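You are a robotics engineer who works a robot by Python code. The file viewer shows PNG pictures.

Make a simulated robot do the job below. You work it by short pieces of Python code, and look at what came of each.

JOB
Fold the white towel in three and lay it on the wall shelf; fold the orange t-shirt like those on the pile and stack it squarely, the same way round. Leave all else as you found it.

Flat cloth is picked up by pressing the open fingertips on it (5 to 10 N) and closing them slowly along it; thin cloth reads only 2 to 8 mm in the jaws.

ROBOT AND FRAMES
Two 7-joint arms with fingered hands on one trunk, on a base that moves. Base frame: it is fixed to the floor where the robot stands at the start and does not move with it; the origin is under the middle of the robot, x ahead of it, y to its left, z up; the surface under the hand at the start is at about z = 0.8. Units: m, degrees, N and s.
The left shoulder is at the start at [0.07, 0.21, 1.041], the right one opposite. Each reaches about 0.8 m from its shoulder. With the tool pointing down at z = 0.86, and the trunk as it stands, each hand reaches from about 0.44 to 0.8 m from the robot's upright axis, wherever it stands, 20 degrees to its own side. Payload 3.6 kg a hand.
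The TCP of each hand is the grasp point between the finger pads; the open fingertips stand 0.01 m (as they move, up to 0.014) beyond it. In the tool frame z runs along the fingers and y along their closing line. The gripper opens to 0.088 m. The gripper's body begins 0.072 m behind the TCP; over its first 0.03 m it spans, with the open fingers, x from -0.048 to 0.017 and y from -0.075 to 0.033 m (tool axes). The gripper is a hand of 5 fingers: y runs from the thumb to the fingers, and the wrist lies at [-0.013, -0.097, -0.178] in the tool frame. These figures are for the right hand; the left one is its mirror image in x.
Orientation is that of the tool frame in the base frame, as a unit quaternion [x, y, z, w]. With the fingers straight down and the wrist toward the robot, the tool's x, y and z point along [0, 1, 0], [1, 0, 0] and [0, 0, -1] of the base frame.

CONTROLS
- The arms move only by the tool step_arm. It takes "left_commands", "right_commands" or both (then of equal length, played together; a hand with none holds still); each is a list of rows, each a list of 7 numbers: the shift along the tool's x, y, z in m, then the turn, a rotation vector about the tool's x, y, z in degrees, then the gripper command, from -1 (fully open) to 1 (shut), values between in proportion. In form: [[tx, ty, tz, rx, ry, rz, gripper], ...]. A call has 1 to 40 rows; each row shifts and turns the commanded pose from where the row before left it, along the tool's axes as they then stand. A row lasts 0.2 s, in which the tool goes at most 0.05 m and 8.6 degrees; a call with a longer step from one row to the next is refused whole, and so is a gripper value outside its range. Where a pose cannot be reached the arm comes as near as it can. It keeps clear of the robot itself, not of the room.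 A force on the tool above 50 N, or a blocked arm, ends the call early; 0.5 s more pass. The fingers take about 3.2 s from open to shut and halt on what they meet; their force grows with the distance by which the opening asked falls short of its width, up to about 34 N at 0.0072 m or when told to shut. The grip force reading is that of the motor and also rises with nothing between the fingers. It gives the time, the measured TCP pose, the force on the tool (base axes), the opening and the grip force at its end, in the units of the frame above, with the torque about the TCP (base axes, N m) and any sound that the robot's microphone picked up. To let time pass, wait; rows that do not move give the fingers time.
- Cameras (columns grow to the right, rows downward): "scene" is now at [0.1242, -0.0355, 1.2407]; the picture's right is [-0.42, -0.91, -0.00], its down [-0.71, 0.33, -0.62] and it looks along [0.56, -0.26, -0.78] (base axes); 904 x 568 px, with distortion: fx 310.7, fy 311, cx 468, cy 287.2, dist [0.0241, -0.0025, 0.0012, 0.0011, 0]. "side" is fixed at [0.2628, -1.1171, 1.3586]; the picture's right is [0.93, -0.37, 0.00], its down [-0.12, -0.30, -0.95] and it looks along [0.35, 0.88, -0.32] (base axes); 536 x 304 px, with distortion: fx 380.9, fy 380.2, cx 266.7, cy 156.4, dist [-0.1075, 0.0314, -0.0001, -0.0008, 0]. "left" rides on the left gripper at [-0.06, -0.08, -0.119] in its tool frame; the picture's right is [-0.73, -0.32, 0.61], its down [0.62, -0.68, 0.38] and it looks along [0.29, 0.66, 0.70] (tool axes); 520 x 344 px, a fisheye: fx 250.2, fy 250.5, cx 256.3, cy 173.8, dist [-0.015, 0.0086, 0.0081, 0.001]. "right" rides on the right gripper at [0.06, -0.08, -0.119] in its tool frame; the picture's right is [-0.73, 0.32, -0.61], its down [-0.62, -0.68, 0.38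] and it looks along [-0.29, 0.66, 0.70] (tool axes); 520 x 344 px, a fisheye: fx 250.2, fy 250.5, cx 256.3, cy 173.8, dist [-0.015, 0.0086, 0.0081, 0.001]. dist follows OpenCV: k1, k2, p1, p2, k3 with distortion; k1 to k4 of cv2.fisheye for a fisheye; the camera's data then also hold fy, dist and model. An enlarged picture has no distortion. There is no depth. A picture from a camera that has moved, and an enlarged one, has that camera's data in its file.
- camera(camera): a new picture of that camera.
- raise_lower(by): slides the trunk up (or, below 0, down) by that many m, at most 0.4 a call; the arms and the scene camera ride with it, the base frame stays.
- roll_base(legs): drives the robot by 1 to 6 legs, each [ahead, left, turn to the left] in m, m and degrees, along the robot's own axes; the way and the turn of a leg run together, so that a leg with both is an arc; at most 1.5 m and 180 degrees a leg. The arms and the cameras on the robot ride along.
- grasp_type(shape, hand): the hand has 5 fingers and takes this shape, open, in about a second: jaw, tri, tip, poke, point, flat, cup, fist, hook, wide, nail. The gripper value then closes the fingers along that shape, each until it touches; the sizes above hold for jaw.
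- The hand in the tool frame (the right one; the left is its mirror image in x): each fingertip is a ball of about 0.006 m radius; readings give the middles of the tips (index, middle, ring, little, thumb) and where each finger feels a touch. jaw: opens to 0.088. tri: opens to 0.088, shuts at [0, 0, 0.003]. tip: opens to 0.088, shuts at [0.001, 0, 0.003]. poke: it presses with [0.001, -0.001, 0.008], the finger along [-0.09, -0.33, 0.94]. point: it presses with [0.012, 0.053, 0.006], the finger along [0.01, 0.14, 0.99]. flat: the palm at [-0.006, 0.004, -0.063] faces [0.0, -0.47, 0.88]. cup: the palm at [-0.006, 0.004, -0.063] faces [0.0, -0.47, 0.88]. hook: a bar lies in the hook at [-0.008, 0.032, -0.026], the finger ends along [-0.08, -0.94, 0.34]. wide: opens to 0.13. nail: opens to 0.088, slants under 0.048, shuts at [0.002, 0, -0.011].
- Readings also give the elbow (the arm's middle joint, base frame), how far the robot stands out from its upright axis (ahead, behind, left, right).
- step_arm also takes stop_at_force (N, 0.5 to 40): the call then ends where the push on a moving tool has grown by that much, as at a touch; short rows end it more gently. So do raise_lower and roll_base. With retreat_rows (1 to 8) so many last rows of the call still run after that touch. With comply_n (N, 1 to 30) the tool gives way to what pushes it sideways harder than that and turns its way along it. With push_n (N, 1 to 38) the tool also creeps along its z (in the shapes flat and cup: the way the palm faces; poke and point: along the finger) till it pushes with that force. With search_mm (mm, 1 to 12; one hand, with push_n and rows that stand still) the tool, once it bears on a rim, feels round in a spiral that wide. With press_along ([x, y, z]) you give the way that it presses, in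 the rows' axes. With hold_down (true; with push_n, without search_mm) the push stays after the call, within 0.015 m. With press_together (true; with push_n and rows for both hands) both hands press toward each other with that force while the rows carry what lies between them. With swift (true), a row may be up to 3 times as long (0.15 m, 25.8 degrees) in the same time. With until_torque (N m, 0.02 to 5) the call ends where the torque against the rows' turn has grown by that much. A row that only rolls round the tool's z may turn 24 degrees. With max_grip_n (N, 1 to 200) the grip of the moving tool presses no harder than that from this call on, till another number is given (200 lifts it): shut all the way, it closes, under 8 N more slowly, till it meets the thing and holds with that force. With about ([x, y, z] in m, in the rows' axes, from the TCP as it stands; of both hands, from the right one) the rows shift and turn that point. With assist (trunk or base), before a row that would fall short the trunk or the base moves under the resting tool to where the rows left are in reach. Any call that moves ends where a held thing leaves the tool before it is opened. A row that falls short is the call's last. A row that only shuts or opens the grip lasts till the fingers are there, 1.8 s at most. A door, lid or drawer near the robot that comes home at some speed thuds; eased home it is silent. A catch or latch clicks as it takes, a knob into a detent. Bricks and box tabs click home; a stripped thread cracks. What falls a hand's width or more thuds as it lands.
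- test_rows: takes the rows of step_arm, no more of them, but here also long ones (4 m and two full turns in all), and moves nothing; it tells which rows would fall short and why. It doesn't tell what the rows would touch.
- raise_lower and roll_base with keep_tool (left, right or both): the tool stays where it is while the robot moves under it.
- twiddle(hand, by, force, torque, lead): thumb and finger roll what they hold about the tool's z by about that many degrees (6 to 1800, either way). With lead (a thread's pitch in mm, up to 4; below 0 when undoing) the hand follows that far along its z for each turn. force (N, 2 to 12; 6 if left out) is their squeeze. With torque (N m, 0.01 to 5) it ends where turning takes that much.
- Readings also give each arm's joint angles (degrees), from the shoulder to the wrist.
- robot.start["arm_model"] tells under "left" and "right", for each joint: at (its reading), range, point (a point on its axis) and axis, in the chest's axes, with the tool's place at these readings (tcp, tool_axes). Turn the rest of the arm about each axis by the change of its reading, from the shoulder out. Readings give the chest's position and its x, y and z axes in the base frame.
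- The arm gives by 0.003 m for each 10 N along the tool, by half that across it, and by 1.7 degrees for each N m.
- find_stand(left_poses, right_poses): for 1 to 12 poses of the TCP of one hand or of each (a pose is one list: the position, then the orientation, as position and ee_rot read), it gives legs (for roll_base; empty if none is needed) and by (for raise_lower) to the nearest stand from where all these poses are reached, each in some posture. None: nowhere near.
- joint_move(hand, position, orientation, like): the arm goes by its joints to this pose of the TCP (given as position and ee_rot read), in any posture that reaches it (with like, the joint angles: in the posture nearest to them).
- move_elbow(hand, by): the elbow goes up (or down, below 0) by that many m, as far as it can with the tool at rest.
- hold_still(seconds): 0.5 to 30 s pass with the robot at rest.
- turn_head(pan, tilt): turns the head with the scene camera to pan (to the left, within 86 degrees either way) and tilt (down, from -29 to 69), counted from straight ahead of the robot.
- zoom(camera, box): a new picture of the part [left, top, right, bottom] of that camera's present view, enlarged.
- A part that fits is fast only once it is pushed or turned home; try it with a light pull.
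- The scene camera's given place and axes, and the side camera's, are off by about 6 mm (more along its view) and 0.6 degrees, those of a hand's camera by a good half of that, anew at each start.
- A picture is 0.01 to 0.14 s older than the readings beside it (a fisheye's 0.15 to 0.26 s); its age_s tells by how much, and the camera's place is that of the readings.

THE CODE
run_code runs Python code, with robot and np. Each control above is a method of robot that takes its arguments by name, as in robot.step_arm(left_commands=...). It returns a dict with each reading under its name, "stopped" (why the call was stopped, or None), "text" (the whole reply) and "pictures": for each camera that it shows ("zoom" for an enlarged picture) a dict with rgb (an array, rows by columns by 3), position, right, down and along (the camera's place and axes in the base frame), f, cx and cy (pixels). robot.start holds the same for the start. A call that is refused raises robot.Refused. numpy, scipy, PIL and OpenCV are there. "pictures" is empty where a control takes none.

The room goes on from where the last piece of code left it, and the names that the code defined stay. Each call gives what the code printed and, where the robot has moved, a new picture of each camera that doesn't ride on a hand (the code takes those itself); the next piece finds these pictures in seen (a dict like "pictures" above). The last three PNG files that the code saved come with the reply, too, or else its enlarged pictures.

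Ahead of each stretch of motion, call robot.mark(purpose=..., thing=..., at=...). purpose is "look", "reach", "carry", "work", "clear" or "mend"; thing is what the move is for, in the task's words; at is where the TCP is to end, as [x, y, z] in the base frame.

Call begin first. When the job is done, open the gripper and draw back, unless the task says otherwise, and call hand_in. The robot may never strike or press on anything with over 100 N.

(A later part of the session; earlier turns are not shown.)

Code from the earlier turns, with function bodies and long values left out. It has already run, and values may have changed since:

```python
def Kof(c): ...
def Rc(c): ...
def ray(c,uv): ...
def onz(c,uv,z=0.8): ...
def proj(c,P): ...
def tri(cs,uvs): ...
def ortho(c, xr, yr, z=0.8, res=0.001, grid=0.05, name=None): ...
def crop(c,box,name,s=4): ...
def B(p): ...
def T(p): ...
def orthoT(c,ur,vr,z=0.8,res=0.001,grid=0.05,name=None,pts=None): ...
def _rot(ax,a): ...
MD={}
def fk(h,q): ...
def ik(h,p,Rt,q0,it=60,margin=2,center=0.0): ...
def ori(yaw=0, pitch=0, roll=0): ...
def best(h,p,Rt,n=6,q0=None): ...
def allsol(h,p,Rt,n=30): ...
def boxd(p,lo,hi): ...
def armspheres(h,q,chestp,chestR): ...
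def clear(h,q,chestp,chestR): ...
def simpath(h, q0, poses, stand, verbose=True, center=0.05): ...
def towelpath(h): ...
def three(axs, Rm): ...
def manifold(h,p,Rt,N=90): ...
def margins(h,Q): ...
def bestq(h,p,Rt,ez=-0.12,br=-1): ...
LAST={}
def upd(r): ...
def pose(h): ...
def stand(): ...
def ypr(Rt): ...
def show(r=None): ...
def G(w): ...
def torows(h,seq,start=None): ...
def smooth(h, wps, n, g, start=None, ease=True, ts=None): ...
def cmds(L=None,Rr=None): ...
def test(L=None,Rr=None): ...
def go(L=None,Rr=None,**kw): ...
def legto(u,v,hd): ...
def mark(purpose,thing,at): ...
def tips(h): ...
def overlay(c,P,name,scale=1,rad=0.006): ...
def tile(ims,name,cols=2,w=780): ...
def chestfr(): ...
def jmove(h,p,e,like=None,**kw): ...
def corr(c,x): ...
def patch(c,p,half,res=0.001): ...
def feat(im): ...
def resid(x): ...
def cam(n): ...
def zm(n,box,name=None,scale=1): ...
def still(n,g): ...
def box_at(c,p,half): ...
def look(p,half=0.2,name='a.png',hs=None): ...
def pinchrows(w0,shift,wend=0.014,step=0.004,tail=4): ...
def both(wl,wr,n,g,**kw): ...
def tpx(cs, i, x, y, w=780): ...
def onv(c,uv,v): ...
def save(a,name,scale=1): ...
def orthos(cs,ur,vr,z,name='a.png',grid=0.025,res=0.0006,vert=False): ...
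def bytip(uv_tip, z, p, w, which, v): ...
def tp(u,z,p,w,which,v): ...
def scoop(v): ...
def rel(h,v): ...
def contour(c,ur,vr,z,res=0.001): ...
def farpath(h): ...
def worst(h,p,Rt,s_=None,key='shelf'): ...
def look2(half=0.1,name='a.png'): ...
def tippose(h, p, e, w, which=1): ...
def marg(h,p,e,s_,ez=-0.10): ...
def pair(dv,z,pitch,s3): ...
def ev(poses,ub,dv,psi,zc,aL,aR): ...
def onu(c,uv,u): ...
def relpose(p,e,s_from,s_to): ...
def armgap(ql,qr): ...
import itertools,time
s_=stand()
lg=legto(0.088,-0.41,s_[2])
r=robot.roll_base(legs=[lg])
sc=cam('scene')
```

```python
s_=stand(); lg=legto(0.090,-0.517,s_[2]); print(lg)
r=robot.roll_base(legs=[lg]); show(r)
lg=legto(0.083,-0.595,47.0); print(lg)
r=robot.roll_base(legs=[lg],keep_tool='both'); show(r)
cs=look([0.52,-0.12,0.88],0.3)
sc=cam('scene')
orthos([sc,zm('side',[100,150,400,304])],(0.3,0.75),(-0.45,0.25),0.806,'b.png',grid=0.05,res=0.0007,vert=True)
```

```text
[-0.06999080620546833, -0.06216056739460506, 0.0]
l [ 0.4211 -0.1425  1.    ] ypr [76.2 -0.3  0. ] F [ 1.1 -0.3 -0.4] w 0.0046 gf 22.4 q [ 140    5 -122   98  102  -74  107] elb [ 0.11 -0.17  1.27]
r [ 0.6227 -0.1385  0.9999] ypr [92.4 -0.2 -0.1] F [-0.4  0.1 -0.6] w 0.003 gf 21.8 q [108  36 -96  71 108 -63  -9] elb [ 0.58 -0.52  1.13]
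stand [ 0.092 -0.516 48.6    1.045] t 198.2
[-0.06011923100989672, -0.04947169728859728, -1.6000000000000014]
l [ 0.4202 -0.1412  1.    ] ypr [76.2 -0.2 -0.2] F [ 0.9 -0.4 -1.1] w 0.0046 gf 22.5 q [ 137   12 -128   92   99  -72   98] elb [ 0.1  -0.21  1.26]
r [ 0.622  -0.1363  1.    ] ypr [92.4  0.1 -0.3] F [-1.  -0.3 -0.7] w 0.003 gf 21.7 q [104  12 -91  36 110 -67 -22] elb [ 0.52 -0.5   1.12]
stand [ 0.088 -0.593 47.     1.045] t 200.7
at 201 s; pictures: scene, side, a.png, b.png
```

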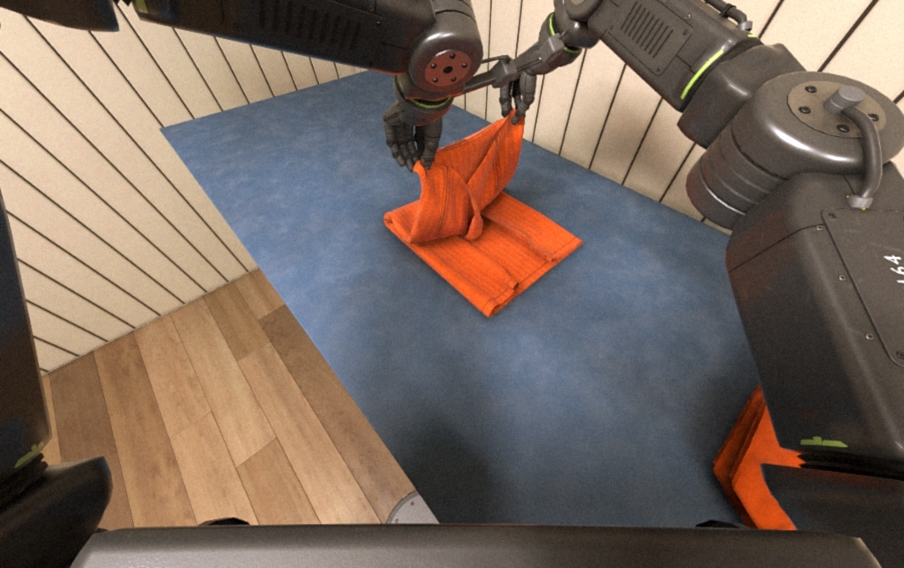

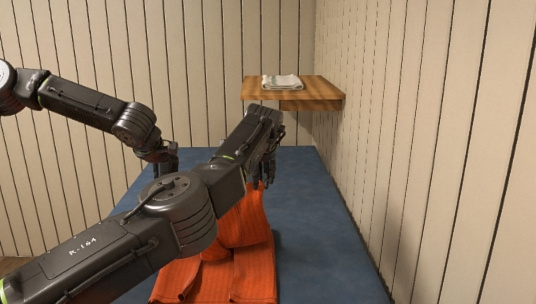

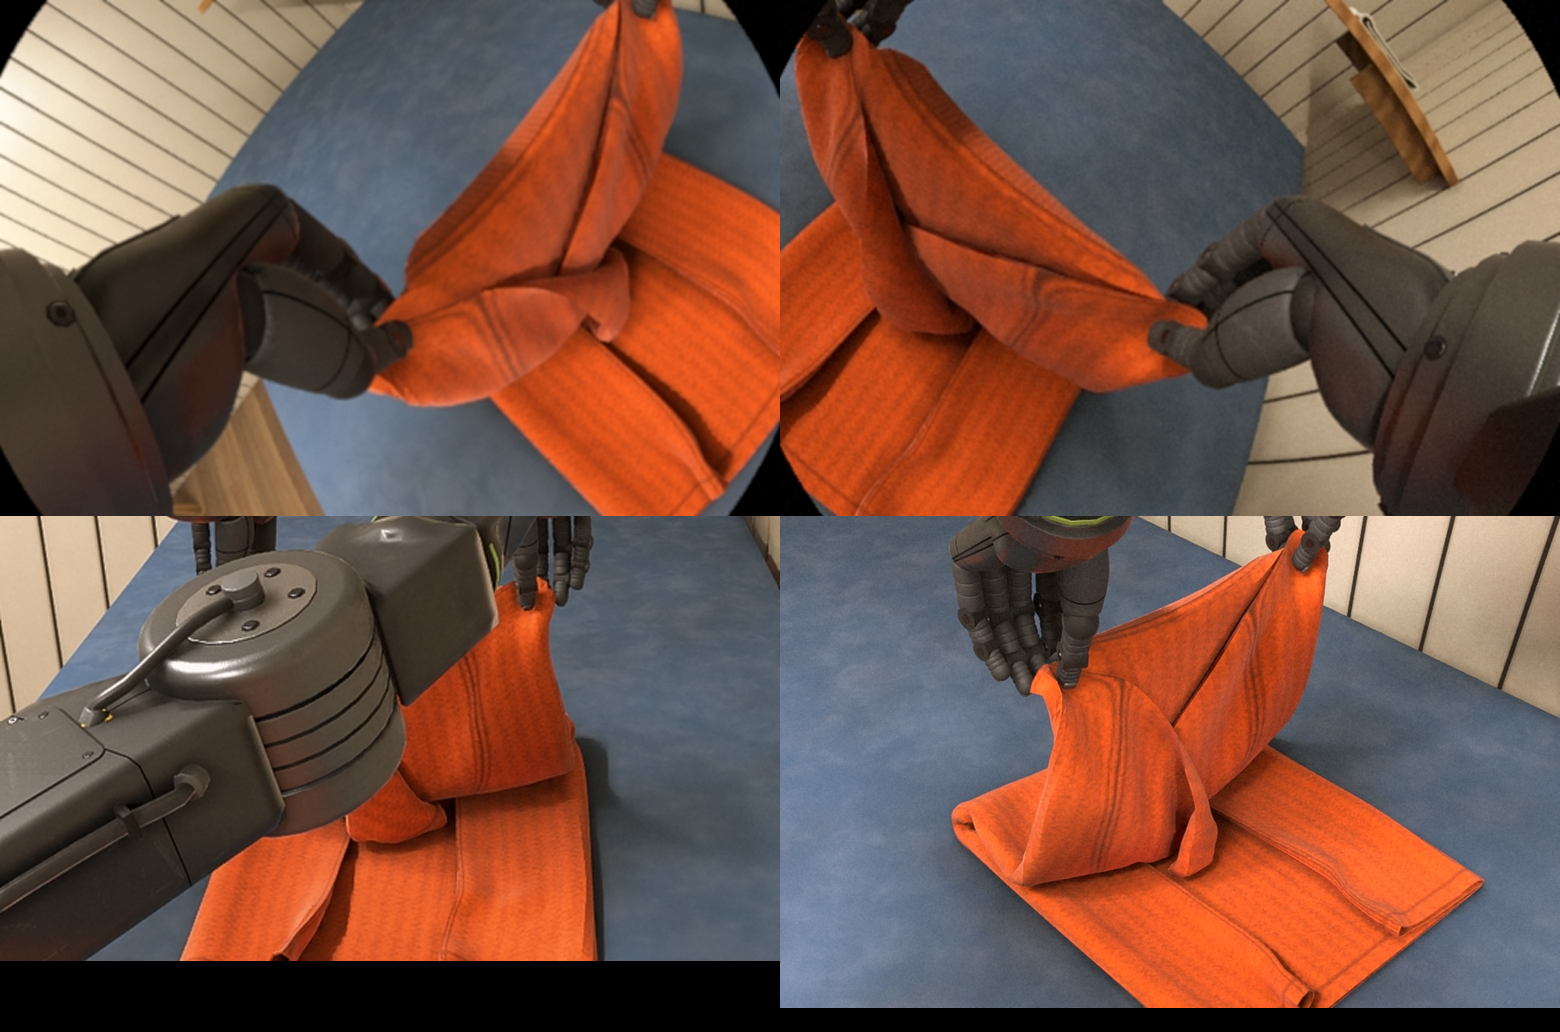

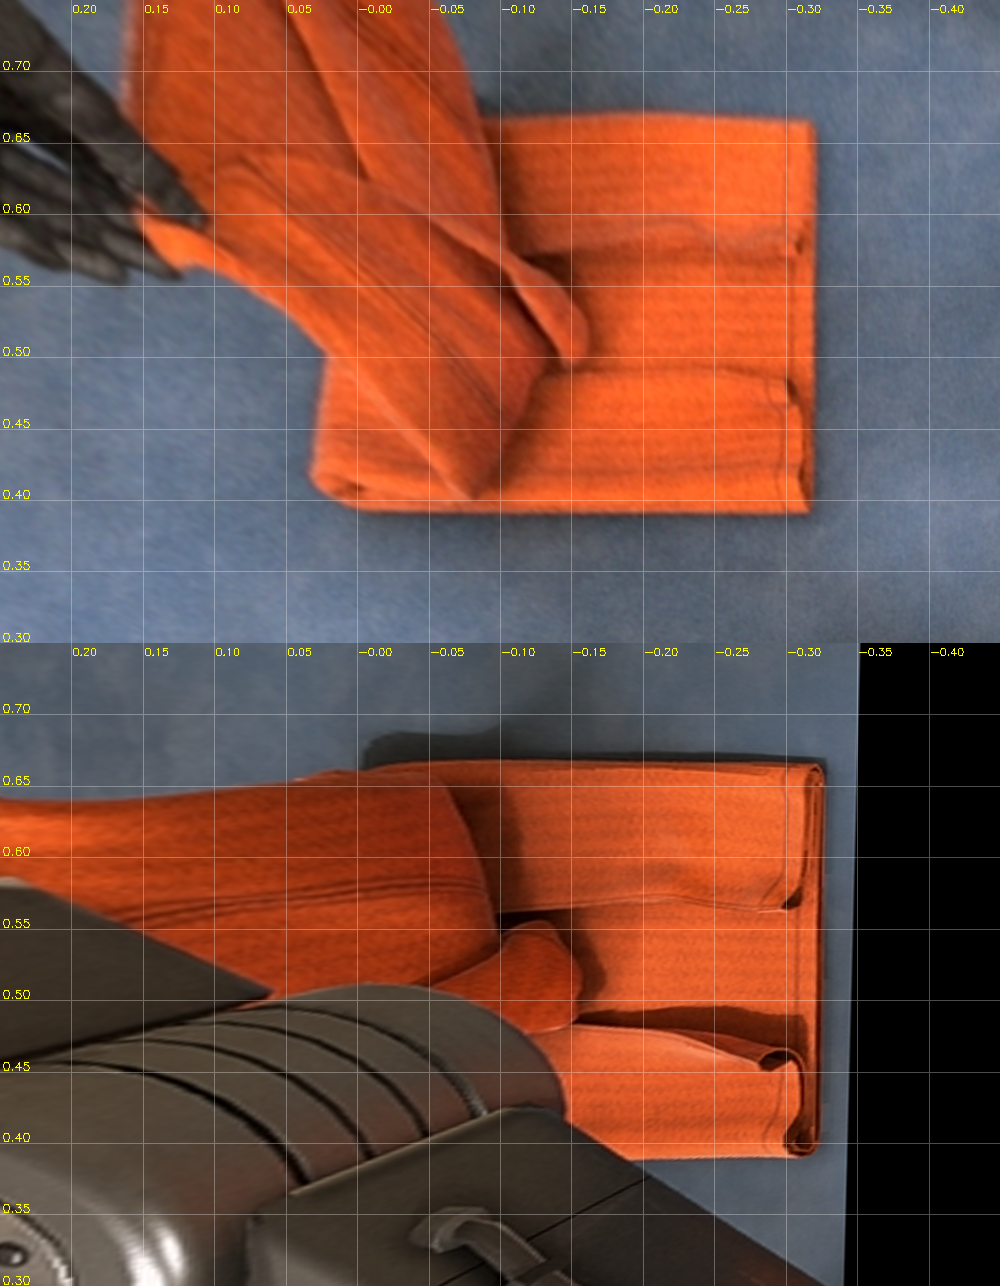

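```python
wl=[((0.425,-0.222,0.92),(72,6,0)),((0.428,-0.288,0.832),(68,12,0))]
wr=[((0.627,-0.220,0.92),(92,6,0)),((0.631,-0.288,0.832),(92,12,0))]
L,Rr=both(wl,wr,13,1.0); t=test(L,Rr)
if 'every row is in reach' in t['text']:
    go(L,Rr)
    cs=look([0.53,-0.2,0.82],0.26)
    sc=zm('scene',box_at(cam('scene'),[0.53,-0.17,0.81],0.32))
    orthos([sc,zm('side',[100,150,400,304])],(0.3,0.75),(-0.45,0.10),0.815,'b.png',grid=0.025,res=0.0006,vert=True)
```

```text
TEST: every row is in reach
left fingertips at the last pose, as now bent (base frame): [[0.311, -0.411, 0.831], [0.302, -0.405, 0.83], [0.287, -0.4, 0.832], [0.277, -0.393, 0.843], [0.302, -0.419, 0.833]]
right fingertips at the last pose, as now bent (base frame): [[0.493, -0.476, 0.83], [0.503, -0.484, 0.83], [0.514, -0.496, 0.831], [0.525, -0.5, 0.842], [0.49, -0.491, 0.832]]
  | left joints allow a turn about the tool's z of: [100.0, -30.0]
  | right joints allow a turn about the tool's z of: [0.0, -70.0]
l [ 0.4291 -0.288   0.8322] ypr [68.3 12.1  0.2] F [1.  0.3 0.2] w 0.0044 gf 22.0 q [ 119   -8 -124  110   70  -81  140] elb [ 0.21 -0.25  1.18]
r [ 0.6312 -0.2891  0.8317] ypr [91.9 12.1 -0.1] F [-0.7  0.8 -0.2] w 0.003 gf 22.2 q [ 88  56 -98  94  97 -32 -11] elb [ 0.59 -0.71  1.03]
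stand [ 0.089 -0.594 47.     1.045] t 204.1
at 204 s; pictures: scene, side, a.png, b.png
```

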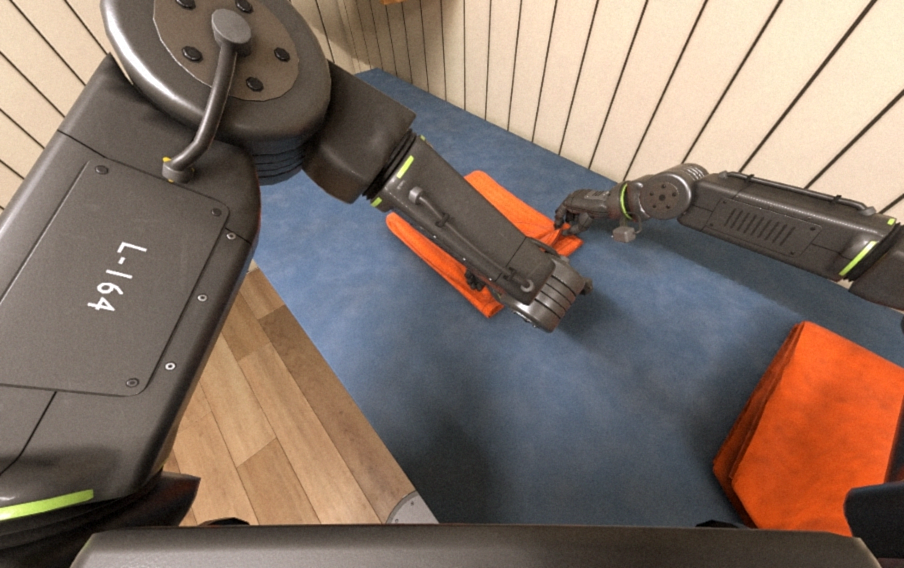

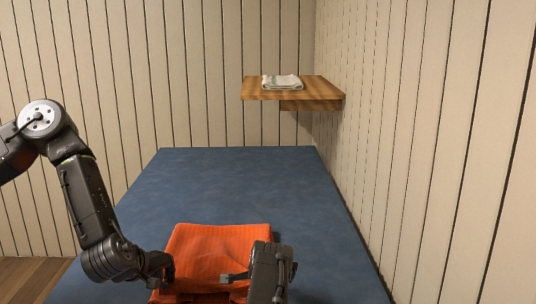

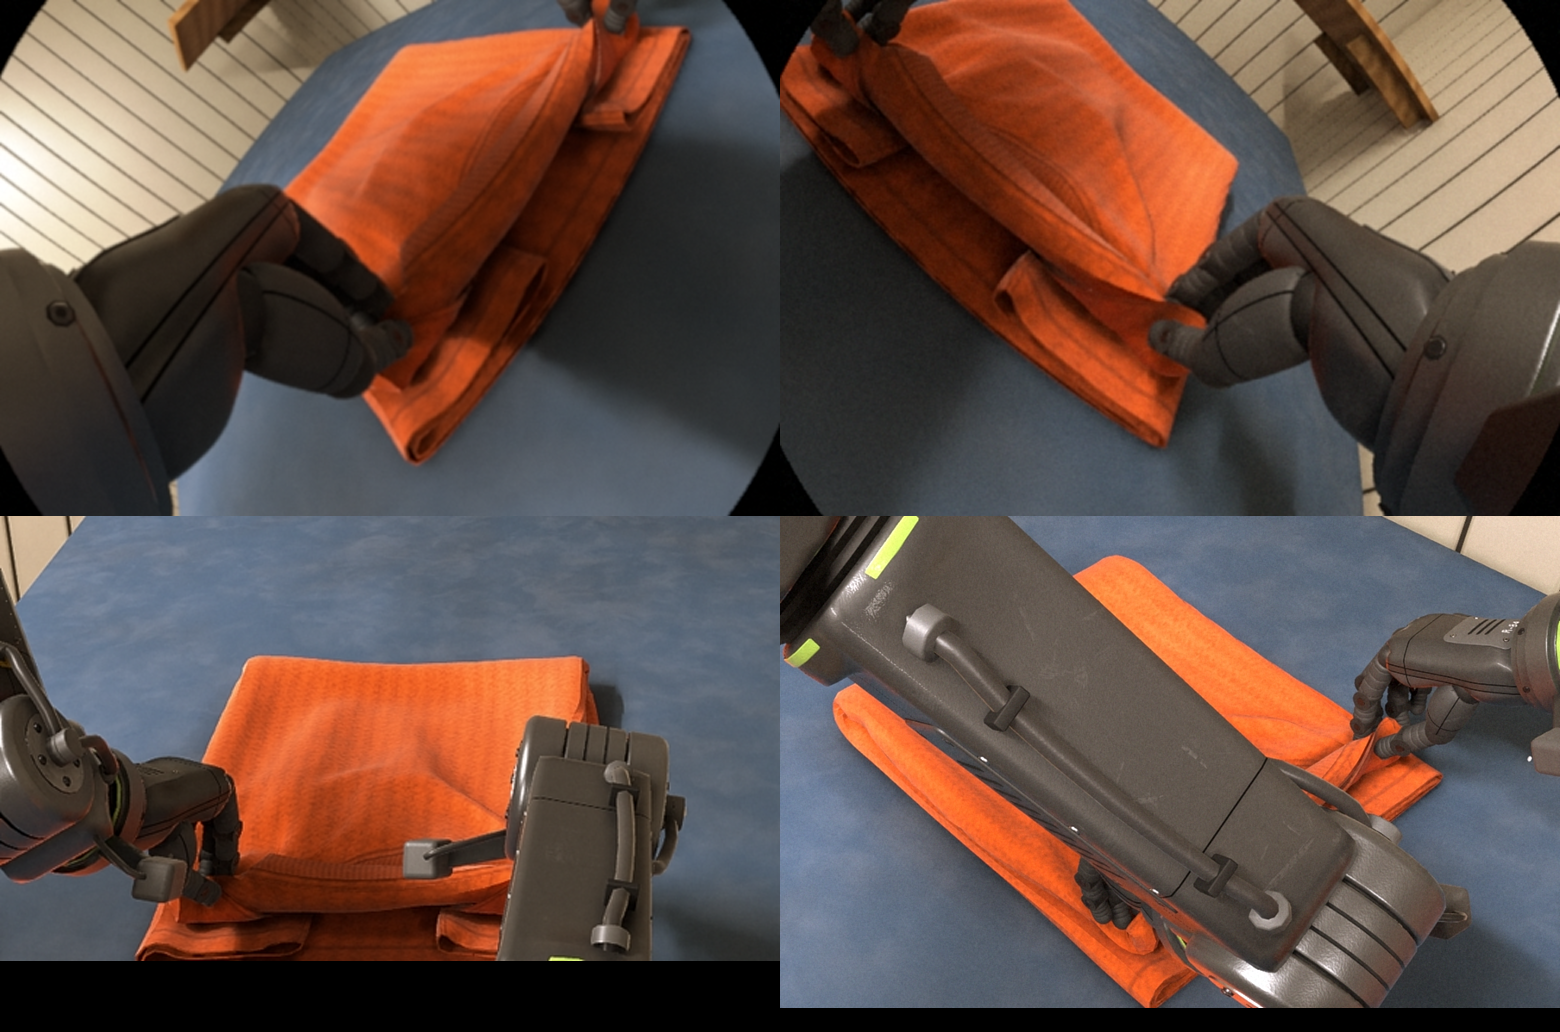

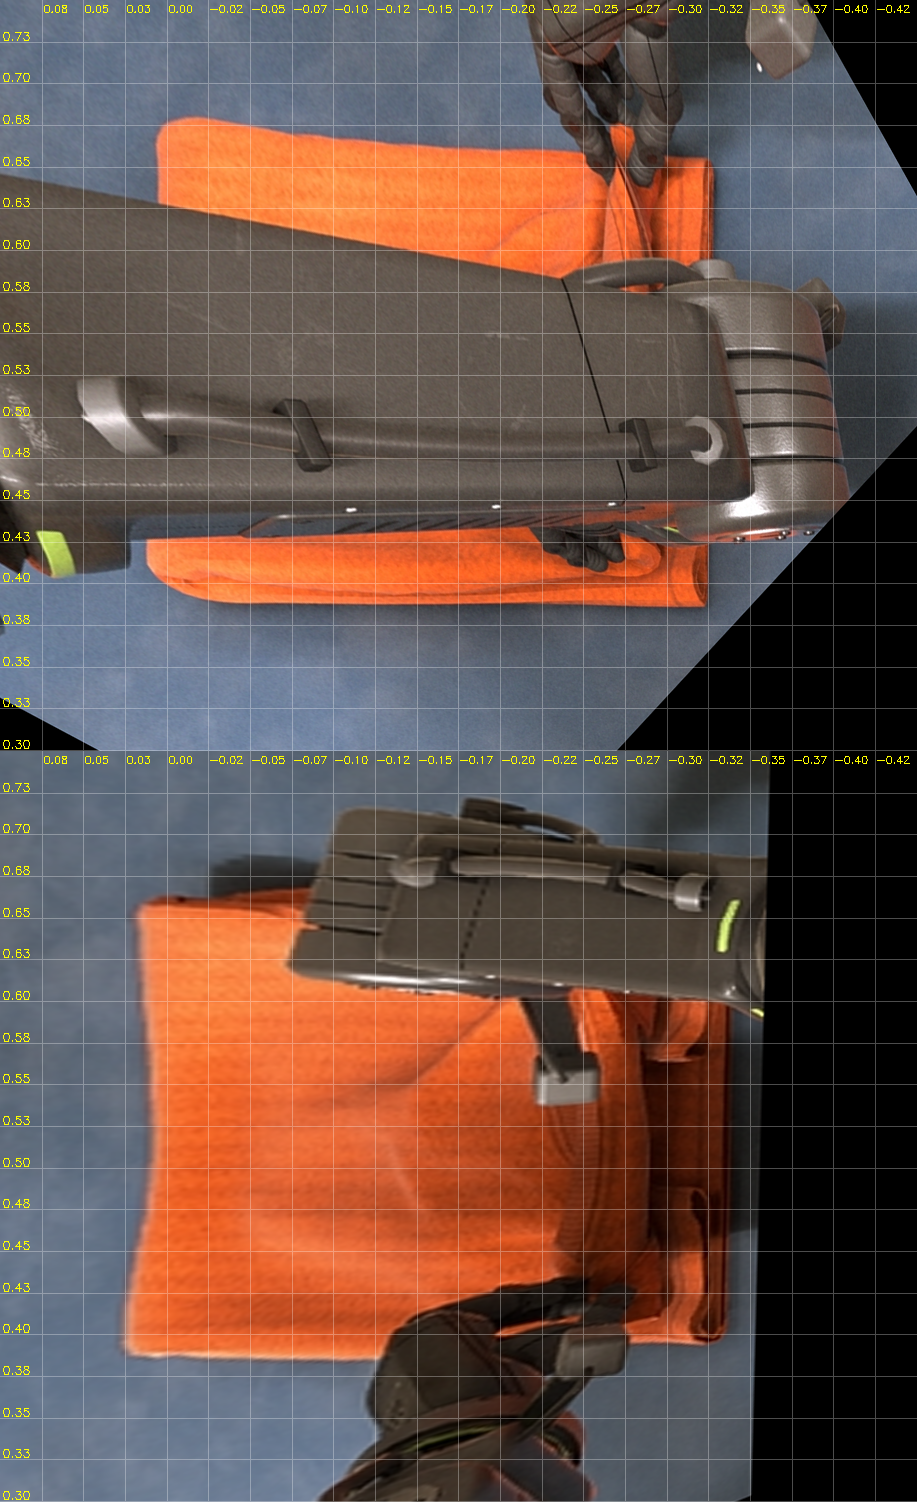

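```python
a=zm('left',[200,110,420,320]); b=zm('right',[100,110,320,320])
tile([a['rgb'],b['rgb']],'a.png')
s_=stand()
for st in (s_,(0.07,-0.63,44,1.045),(0.07,-0.63,40,1.045)):
    print(np.round(st,3))
    for v in (-0.30,-0.33,-0.36):
        print(v,[[round(marg('left',(0.428,v,0.82),(yw,pi,0),st)) for pi in (0,10,20)] for yw in (70,60,50)])
for h in('left','right'): print(T(tips(h)).round(4))
```

```text
[ 0.089 -0.594 47.     1.045]
-0.3 [[14, 7, 1], [16, 11, 5], [20, 16, 9]]
-0.33 [[10, 5, -9], [14, 9, 1], [18, 12, 5]]
-0.36 [[8, 2, -9], [11, 4, -9], [14, 7, 1]]
[ 0.07  -0.63  44.     1.045]
-0.3 [[15, 12, 5], [17, 13, 8], [18, 15, 9]]
-0.33 [[15, 9, 2], [16, 11, 6], [18, 15, 10]]
-0.36 [[12, 5, 0], [14, 9, 4], [19, 14, 7]]
[ 0.07  -0.63  40.     1.045]
-0.3 [[13, 10, 7], [16, 12, 6], [17, 13, 7]]
-0.33 [[15, 11, 4], [14, 11, 7], [17, 13, 8]]
-0.36 [[13, 8, 1], [17, 11, 3], [18, 13, 6]]
[[ 0.4348 -0.2767  0.8309]
 [ 0.4236 -0.2749  0.8309]
 [ 0.4081 -0.2758  0.8317]
 [ 0.397  -0.272   0.8427]
 [ 0.4307 -0.2895  0.8334]]
[[ 0.6274 -0.2752  0.8288]
 [ 0.6397 -0.2797  0.8297]
 [ 0.6545 -0.2866  0.8309]
 [ 0.6658 -0.2869  0.8422]
 [ 0.6294 -0.2904  0.8313]]
at 204 s; pictures: a.png
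```

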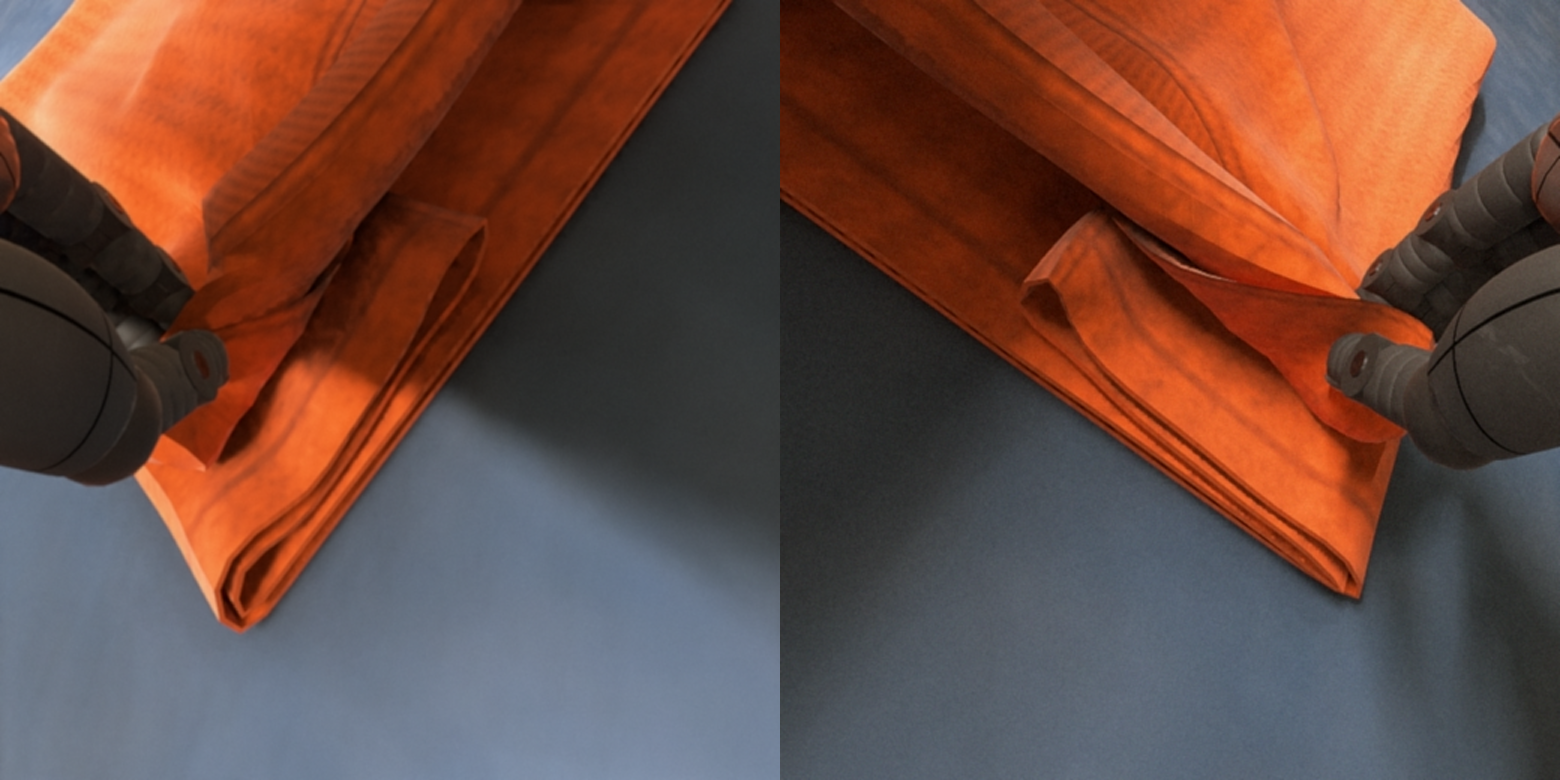

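```python
def fingerpath(h,f0,f1,e0,e1,w0,w1,n,pre=None):
    out=[]
    for k in range(1,n+1):
        t=k/n; w=w0+(w1-w0)*t; e=np.array(e0)+(np.array(e1)-np.array(e0))*t
        p,_=tippose(h,np.array(f0)+(np.array(f1)-np.array(f0))*t,e,w,1); out.append((p,ori(*e),G(min(w1,w+0.006))))
    return out
eL=(62,10,0); eR=(92,10,0)
pL=np.array([0.428,-0.297,0.830]); pR=np.array([0.631,-0.298,0.830])
L1,R1=both([(pL,eL)],[(pR,eR)],3,1.0)
def ftip(h,p,e,w):
    s=1 if h=='right' else -1
    return np.array(p)+ori(*e)@np.array([-0.002*s,w/2+0.006,0.003])
fL=ftip('left',pL,eL,0.004); fR=ftip('right',pR,eR,0.004); print(fL,fR)
L2=fingerpath('left',fL,fL+[0,-0.008,0.002],eL,(60,4,0),0.004,0.058,11)
R2=fingerpath('right',fR,fR+[0,-0.008,0.002],eR,(92,4,0),0.004,0.058,11)
L=L1+L2; Rr=R1+R2
print(L[-1][0],Rr[-1][0])
t=test(L,Rr)
if 'every row is in reach' in t['text']:
    mark('clear','orange t-shirt: let the shoulders go',L[-1][0])
    go(L,Rr)
    for h in('left','right'): print(T(tips(h)).round(4))
    cs=look([0.53,-0.25,0.82],0.22)
```

```text
[ 0.4302 -0.2886  0.8284] [ 0.6327 -0.2895  0.8284]
[ 0.4143 -0.3281  0.831 ] [ 0.6319 -0.3327  0.831 ]
TEST: every row is in reach
left fingertips at the last pose, as now bent (base frame): [[0.285, -0.445, 0.828], [0.276, -0.437, 0.829], [0.263, -0.43, 0.83], [0.255, -0.421, 0.841], [0.275, -0.452, 0.832]]
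right fingertips at the last pose, as now bent (base frame): [[0.479, -0.518, 0.827], [0.489, -0.525, 0.828], [0.5, -0.538, 0.83], [0.512, -0.54, 0.841], [0.476, -0.532, 0.831]]
  | left joints allow a turn about the tool's z of: [200.0, -40.0]
  | right joints allow a turn about the tool's z of: [140.0, -60.0]
l [ 0.4143 -0.3276  0.8308] ypr [59.6  4.1  0. ] F [ 0.2  0.2 -0.7] w 0.0596 gf 0.0 q [ 115   -2 -117  116   68  -81  134] elb [ 0.2  -0.22  1.16]
r [ 0.6319 -0.3322  0.8308] ypr [92.3  4.   0.2] F [ 0.7  0.2 -0.6] w 0.06 gf 0.1 q [ 91  60 -99  98  97 -41 -11] elb [ 0.59 -0.73  1.04]
stand [ 0.089 -0.594 47.     1.046] t 207.4
[[ 0.4369 -0.3003  0.8289]
 [ 0.4248 -0.2923  0.829 ]
 [ 0.4122 -0.2852  0.8341]
 [ 0.4015 -0.2807  0.8437]
 [ 0.3948 -0.3579  0.825 ]]
[[ 0.6248 -0.2986  0.8303]
 [ 0.6404 -0.2974  0.8291]
 [ 0.6548 -0.2961  0.8333]
 [ 0.6654 -0.2978  0.8429]
 [ 0.6325 -0.3685  0.8255]]
at 208 s; pictures: scene, side, a.png
```

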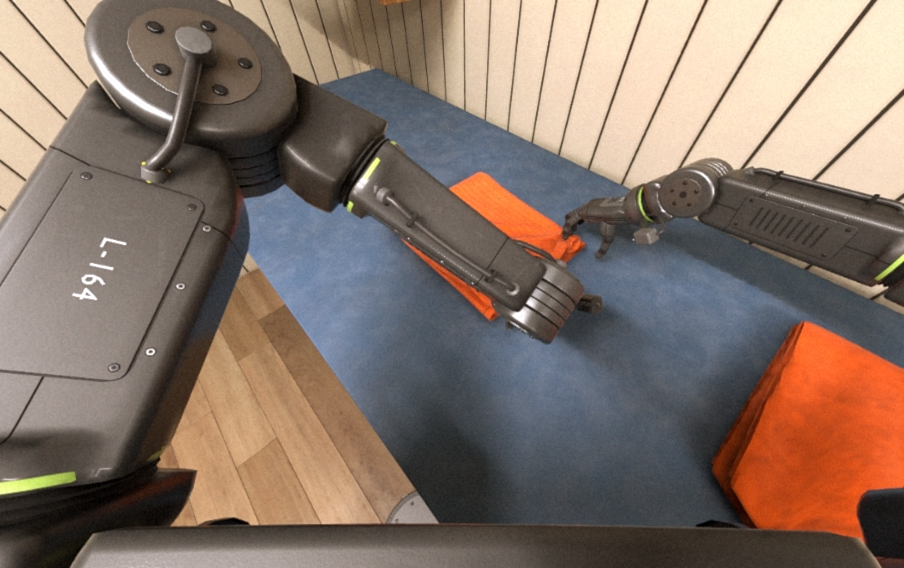

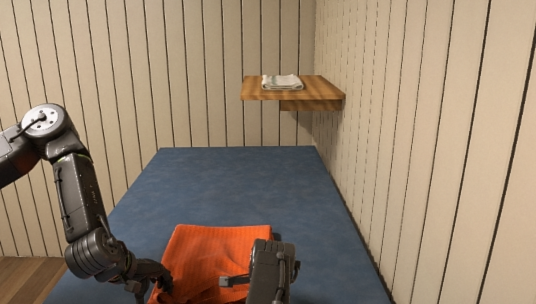

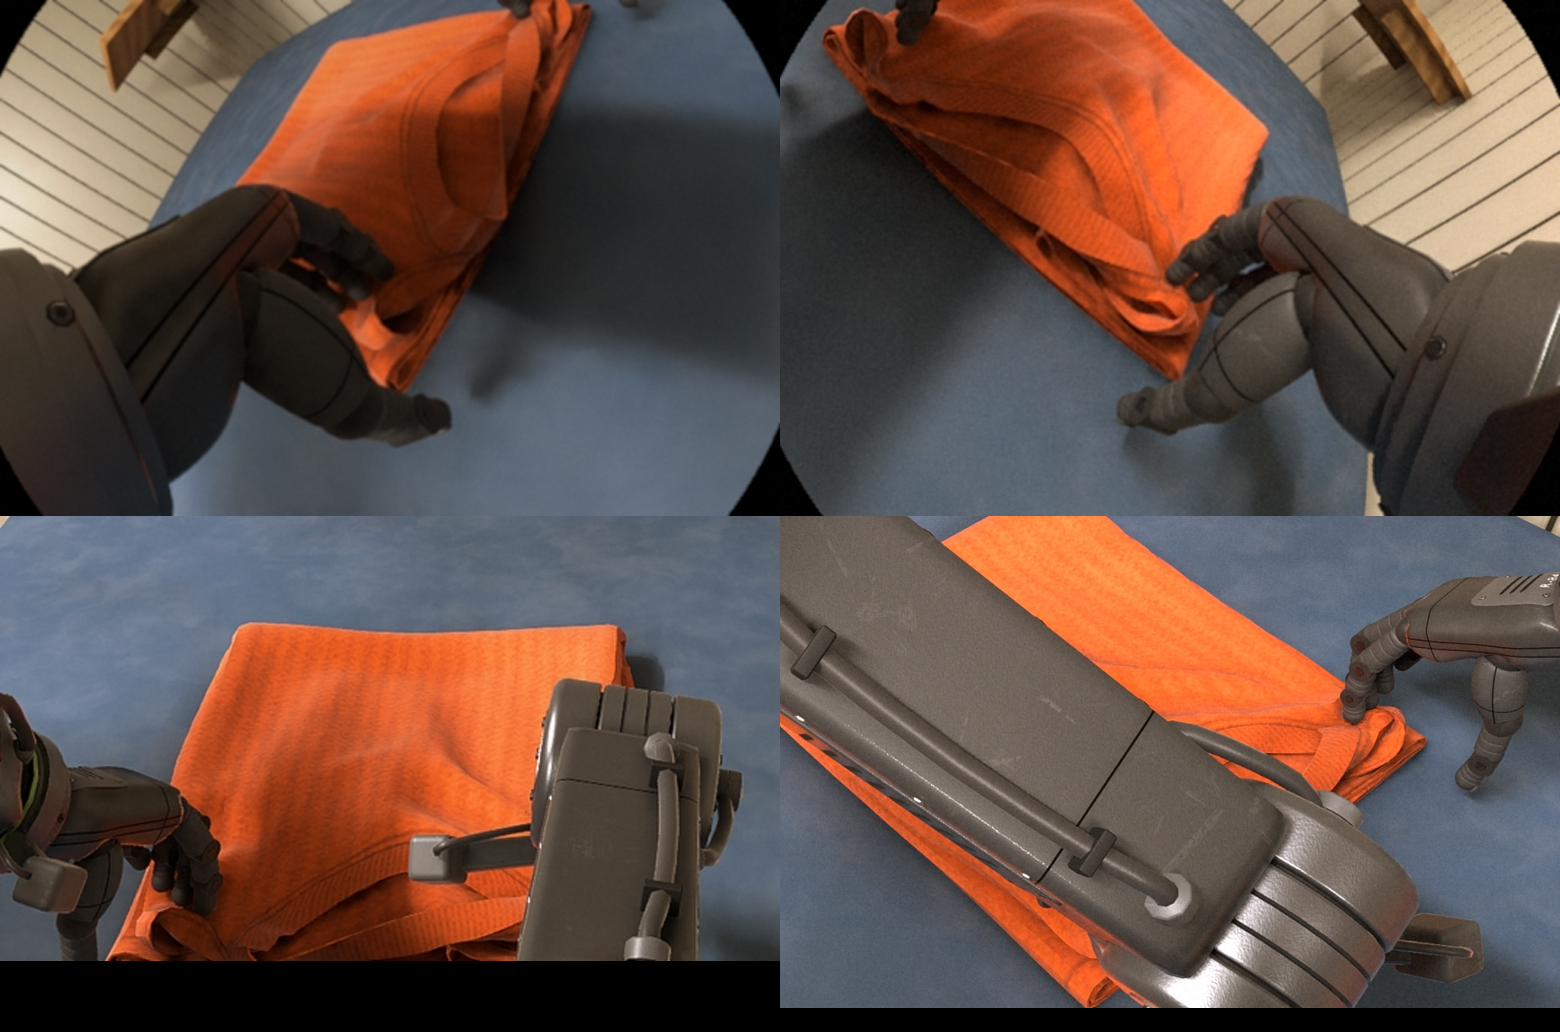

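```python
a=zm('left',[200,130,360,290]); b=zm('right',[160,130,320,290])
c=zm('left',[260,0,420,160]); d=zm('right',[10,0,220,210])
tile([a['rgb'],b['rgb'],c['rgb'],d['rgb']],'a.png')
cl=cam('left'); cr=cam('right')
orthos([cl,cr],(0.35,0.70),(-0.38,-0.15),0.817,'b.png',grid=0.025,res=0.0004)
e=zm('scene',box_at(cam('scene'),[0.63,-0.30,0.82],0.08),'c.png')
```

```text
at 208 s; pictures: a.png, b.png, c.png
```

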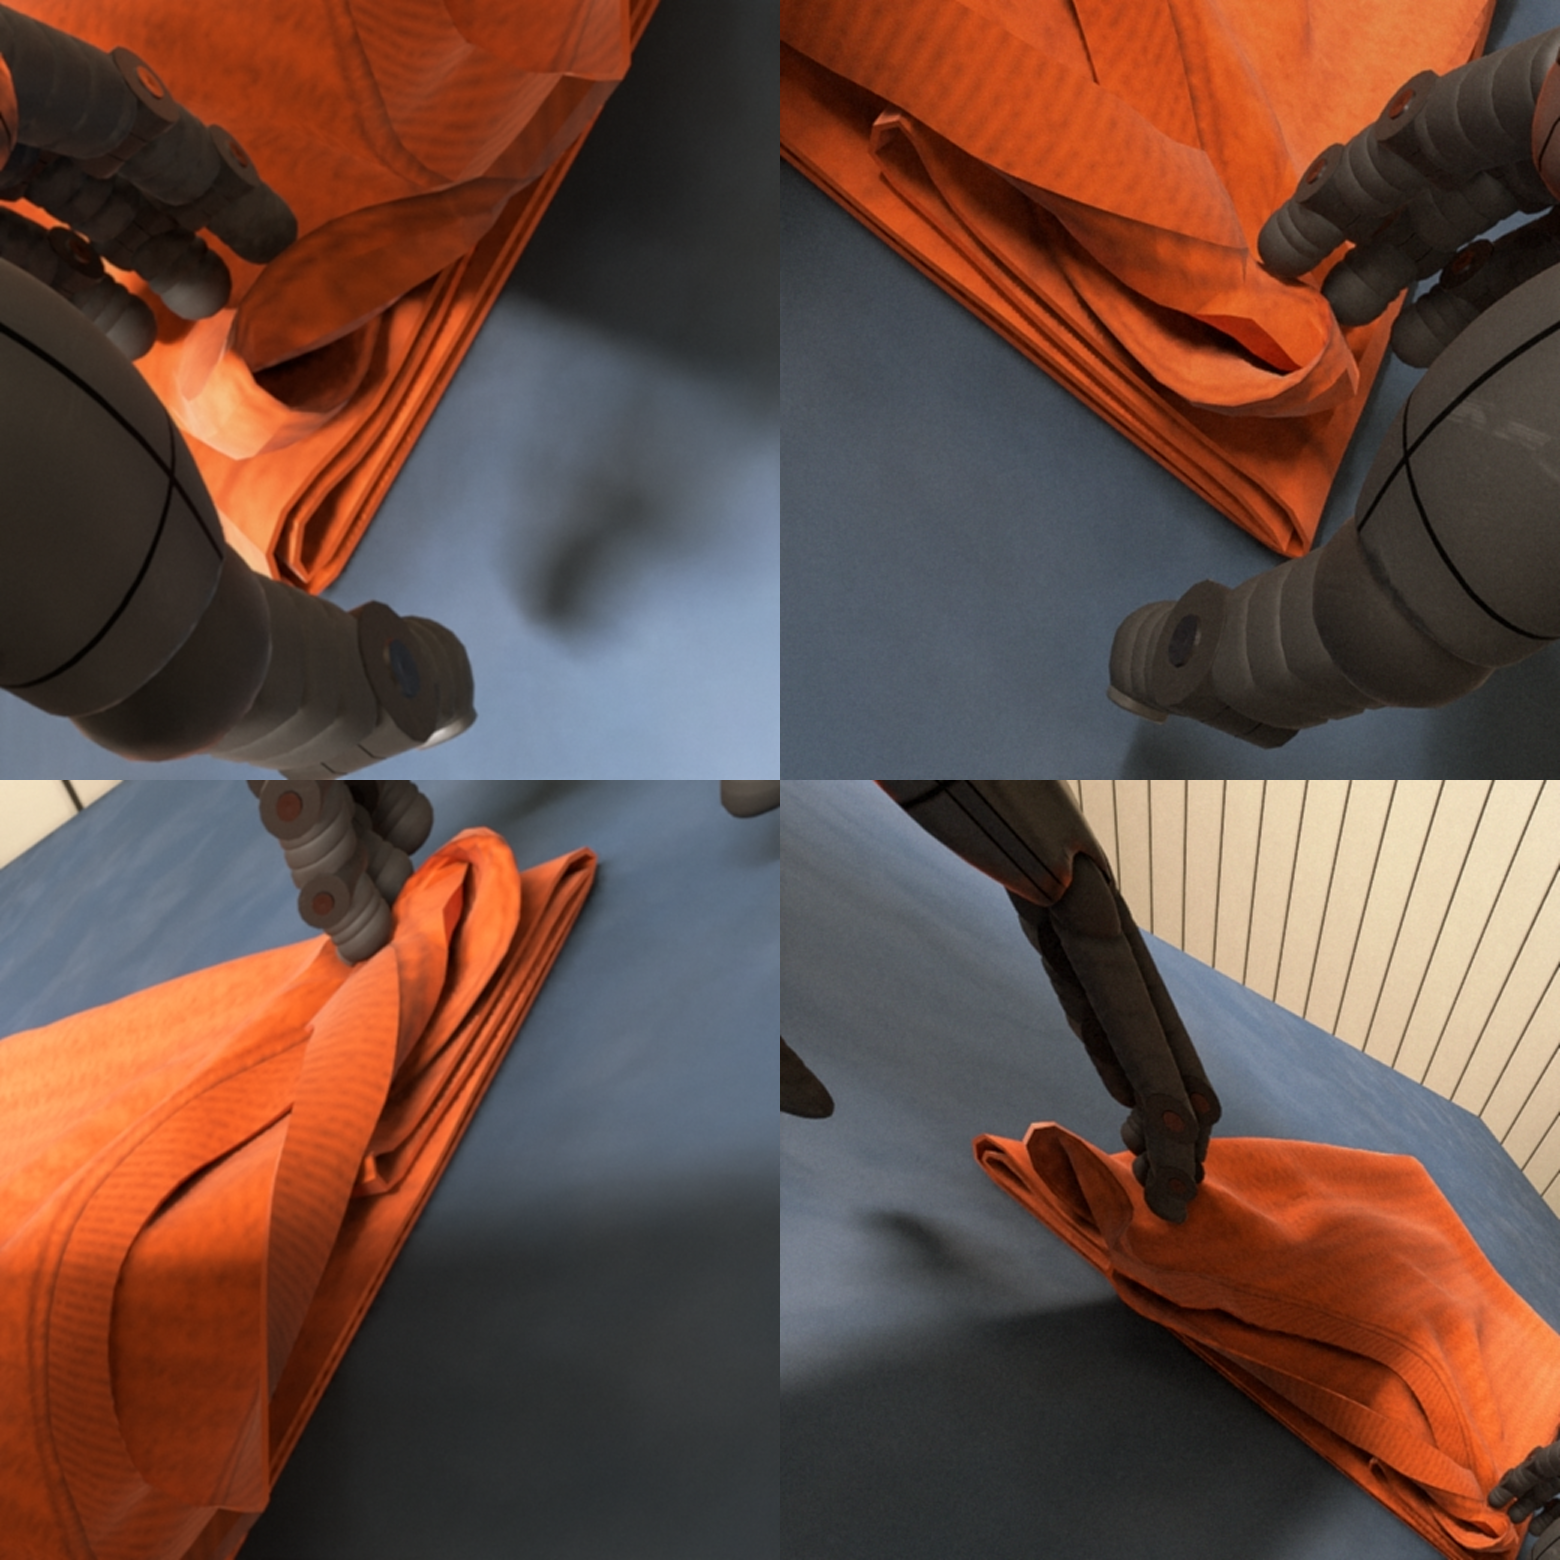

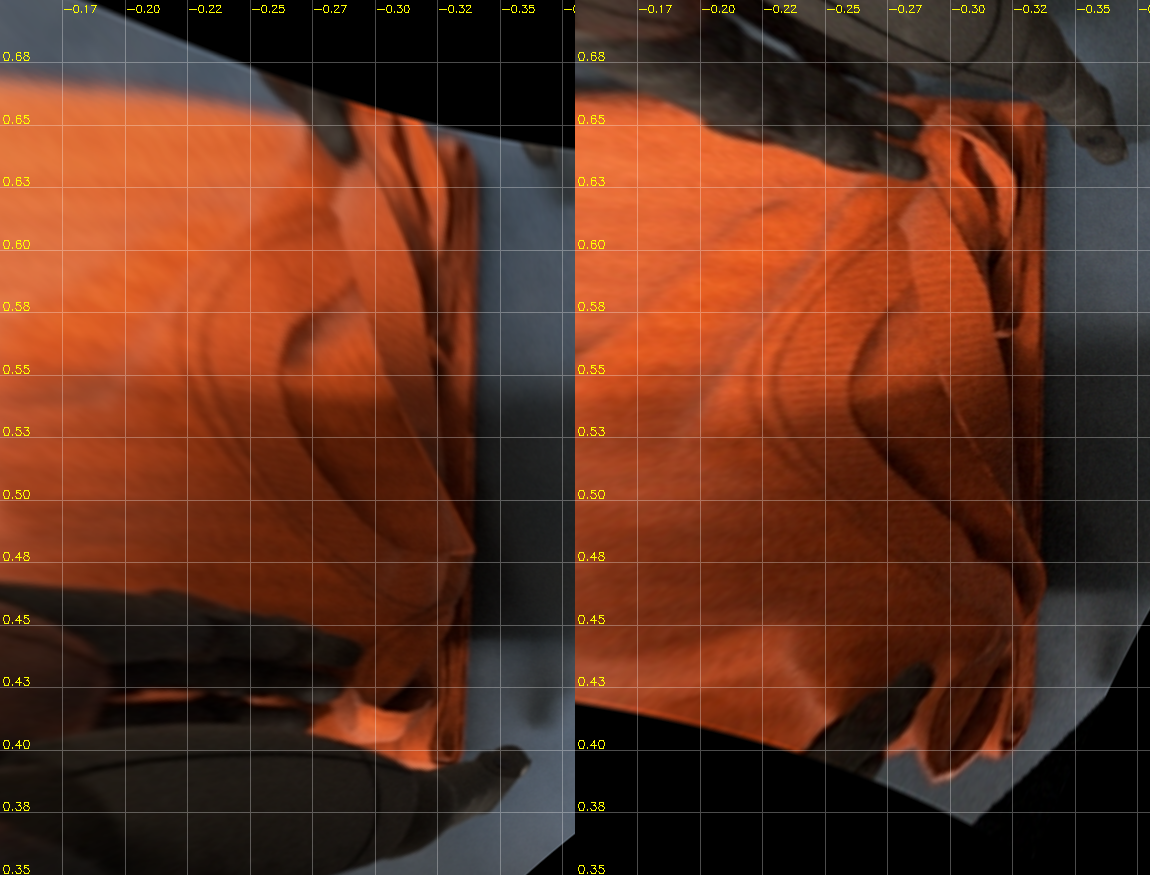

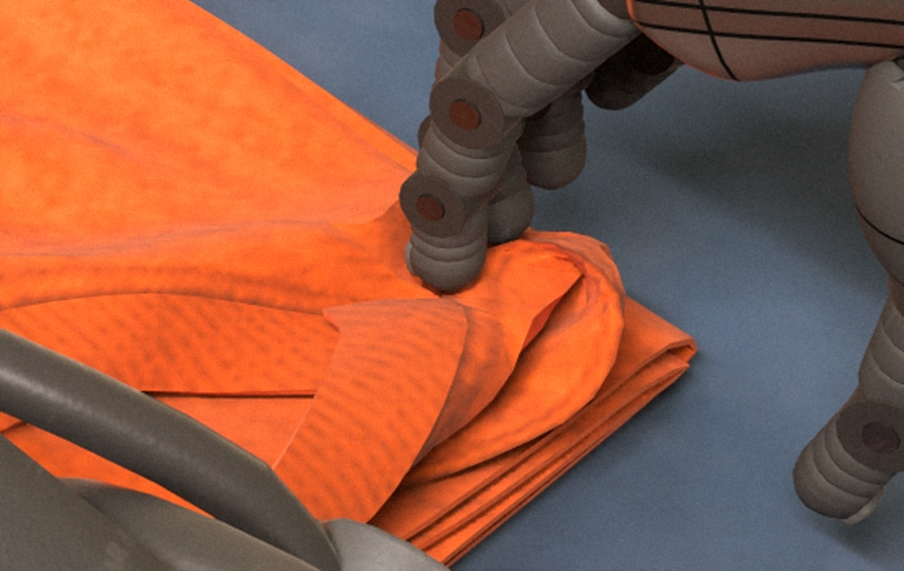

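```python
def midtip(h): return T(tips(h))[:2].mean(0)
pl,Rl=pose('left'); pr,Rr_=pose('right')
fL=ftip('left',pl,ypr(Rl),0.058); fR=ftip('right',pr,ypr(Rr_),0.058); print(fL,midtip('left'),fR,midtip('right'))
def stroke(h,pts,es,ws,n):
    wps=[tippose(h,p,e,w,1) for p,e,w in zip(pts,es,ws)]
    return wps
wl=stroke('left',[fL+[-0.002,-0.022,-0.001],fL+[-0.003,-0.044,0.0],fL+[-0.003,-0.050,0.014]],[(58,1,0),(56,-2,0),(56,-2,0)],[0.058]*3,0)
wr=stroke('right',[fR+[-0.005,-0.022,-0.001],fR+[-0.007,-0.044,0.0],fR+[-0.007,-0.050,0.014]],[(92,2,0),(92,0,0),(92,0,0)],[0.058]*3,0)
L,Rr=both(wl,wr,10,G(0.058)); print(L[-1][0],Rr[-1][0]); t=test(L,Rr)
if 'every row is in reach' in t['text']:
    mark('work','orange t-shirt: smooth the shoulders flat',L[-1][0])
    go(L,Rr)
    cs=look([0.53,-0.25,0.82],0.22)
    orthos(cs[:2],(0.35,0.70),(-0.38,-0.15),0.817,'b.png',grid=0.025,res=0.0004)
```

```text
[ 0.4304 -0.2963  0.8303] [ 0.4309 -0.2963  0.8289] [ 0.6325 -0.297   0.8303] [ 0.6326 -0.298   0.8297]
[ 0.4095 -0.3763  0.8485] [ 0.6247 -0.3821  0.8473]
TEST: every row is in reach
left fingertips at the last pose, as now bent (base frame): [[0.285, -0.479, 0.844], [0.276, -0.468, 0.844], [0.268, -0.456, 0.847], [0.261, -0.447, 0.857], [0.224, -0.516, 0.847]]
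right fingertips at the last pose, as now bent (base frame): [[0.46, -0.542, 0.845], [0.474, -0.546, 0.845], [0.487, -0.55, 0.848], [0.498, -0.554, 0.858], [0.442, -0.61, 0.845]]
  | left joints allow a turn about the tool's z of: [80.0, -40.0]
  | right joints allow a turn about the tool's z of: [130.0, -70.0]
l [ 0.409  -0.3769  0.8483] ypr [56.  -1.9 -0.5] F [-0.1 -0.1 -0.3] w 0.0596 gf 0.0 q [ 115   -3 -110  116   75  -81  130] elb [ 0.2  -0.23  1.16]
r [ 0.6249 -0.3824  0.8474] ypr [91.8 -0.2 -0.1] F [ 0.2 -0.2 -0.8] w 0.0602 gf 0.1 q [ 94  67 -98 106  95 -49  -8] elb [ 0.58 -0.77  1.05]
stand [ 0.088 -0.595 47.     1.046] t 210.1
at 210 s; pictures: scene, side, a.png, b.png
```

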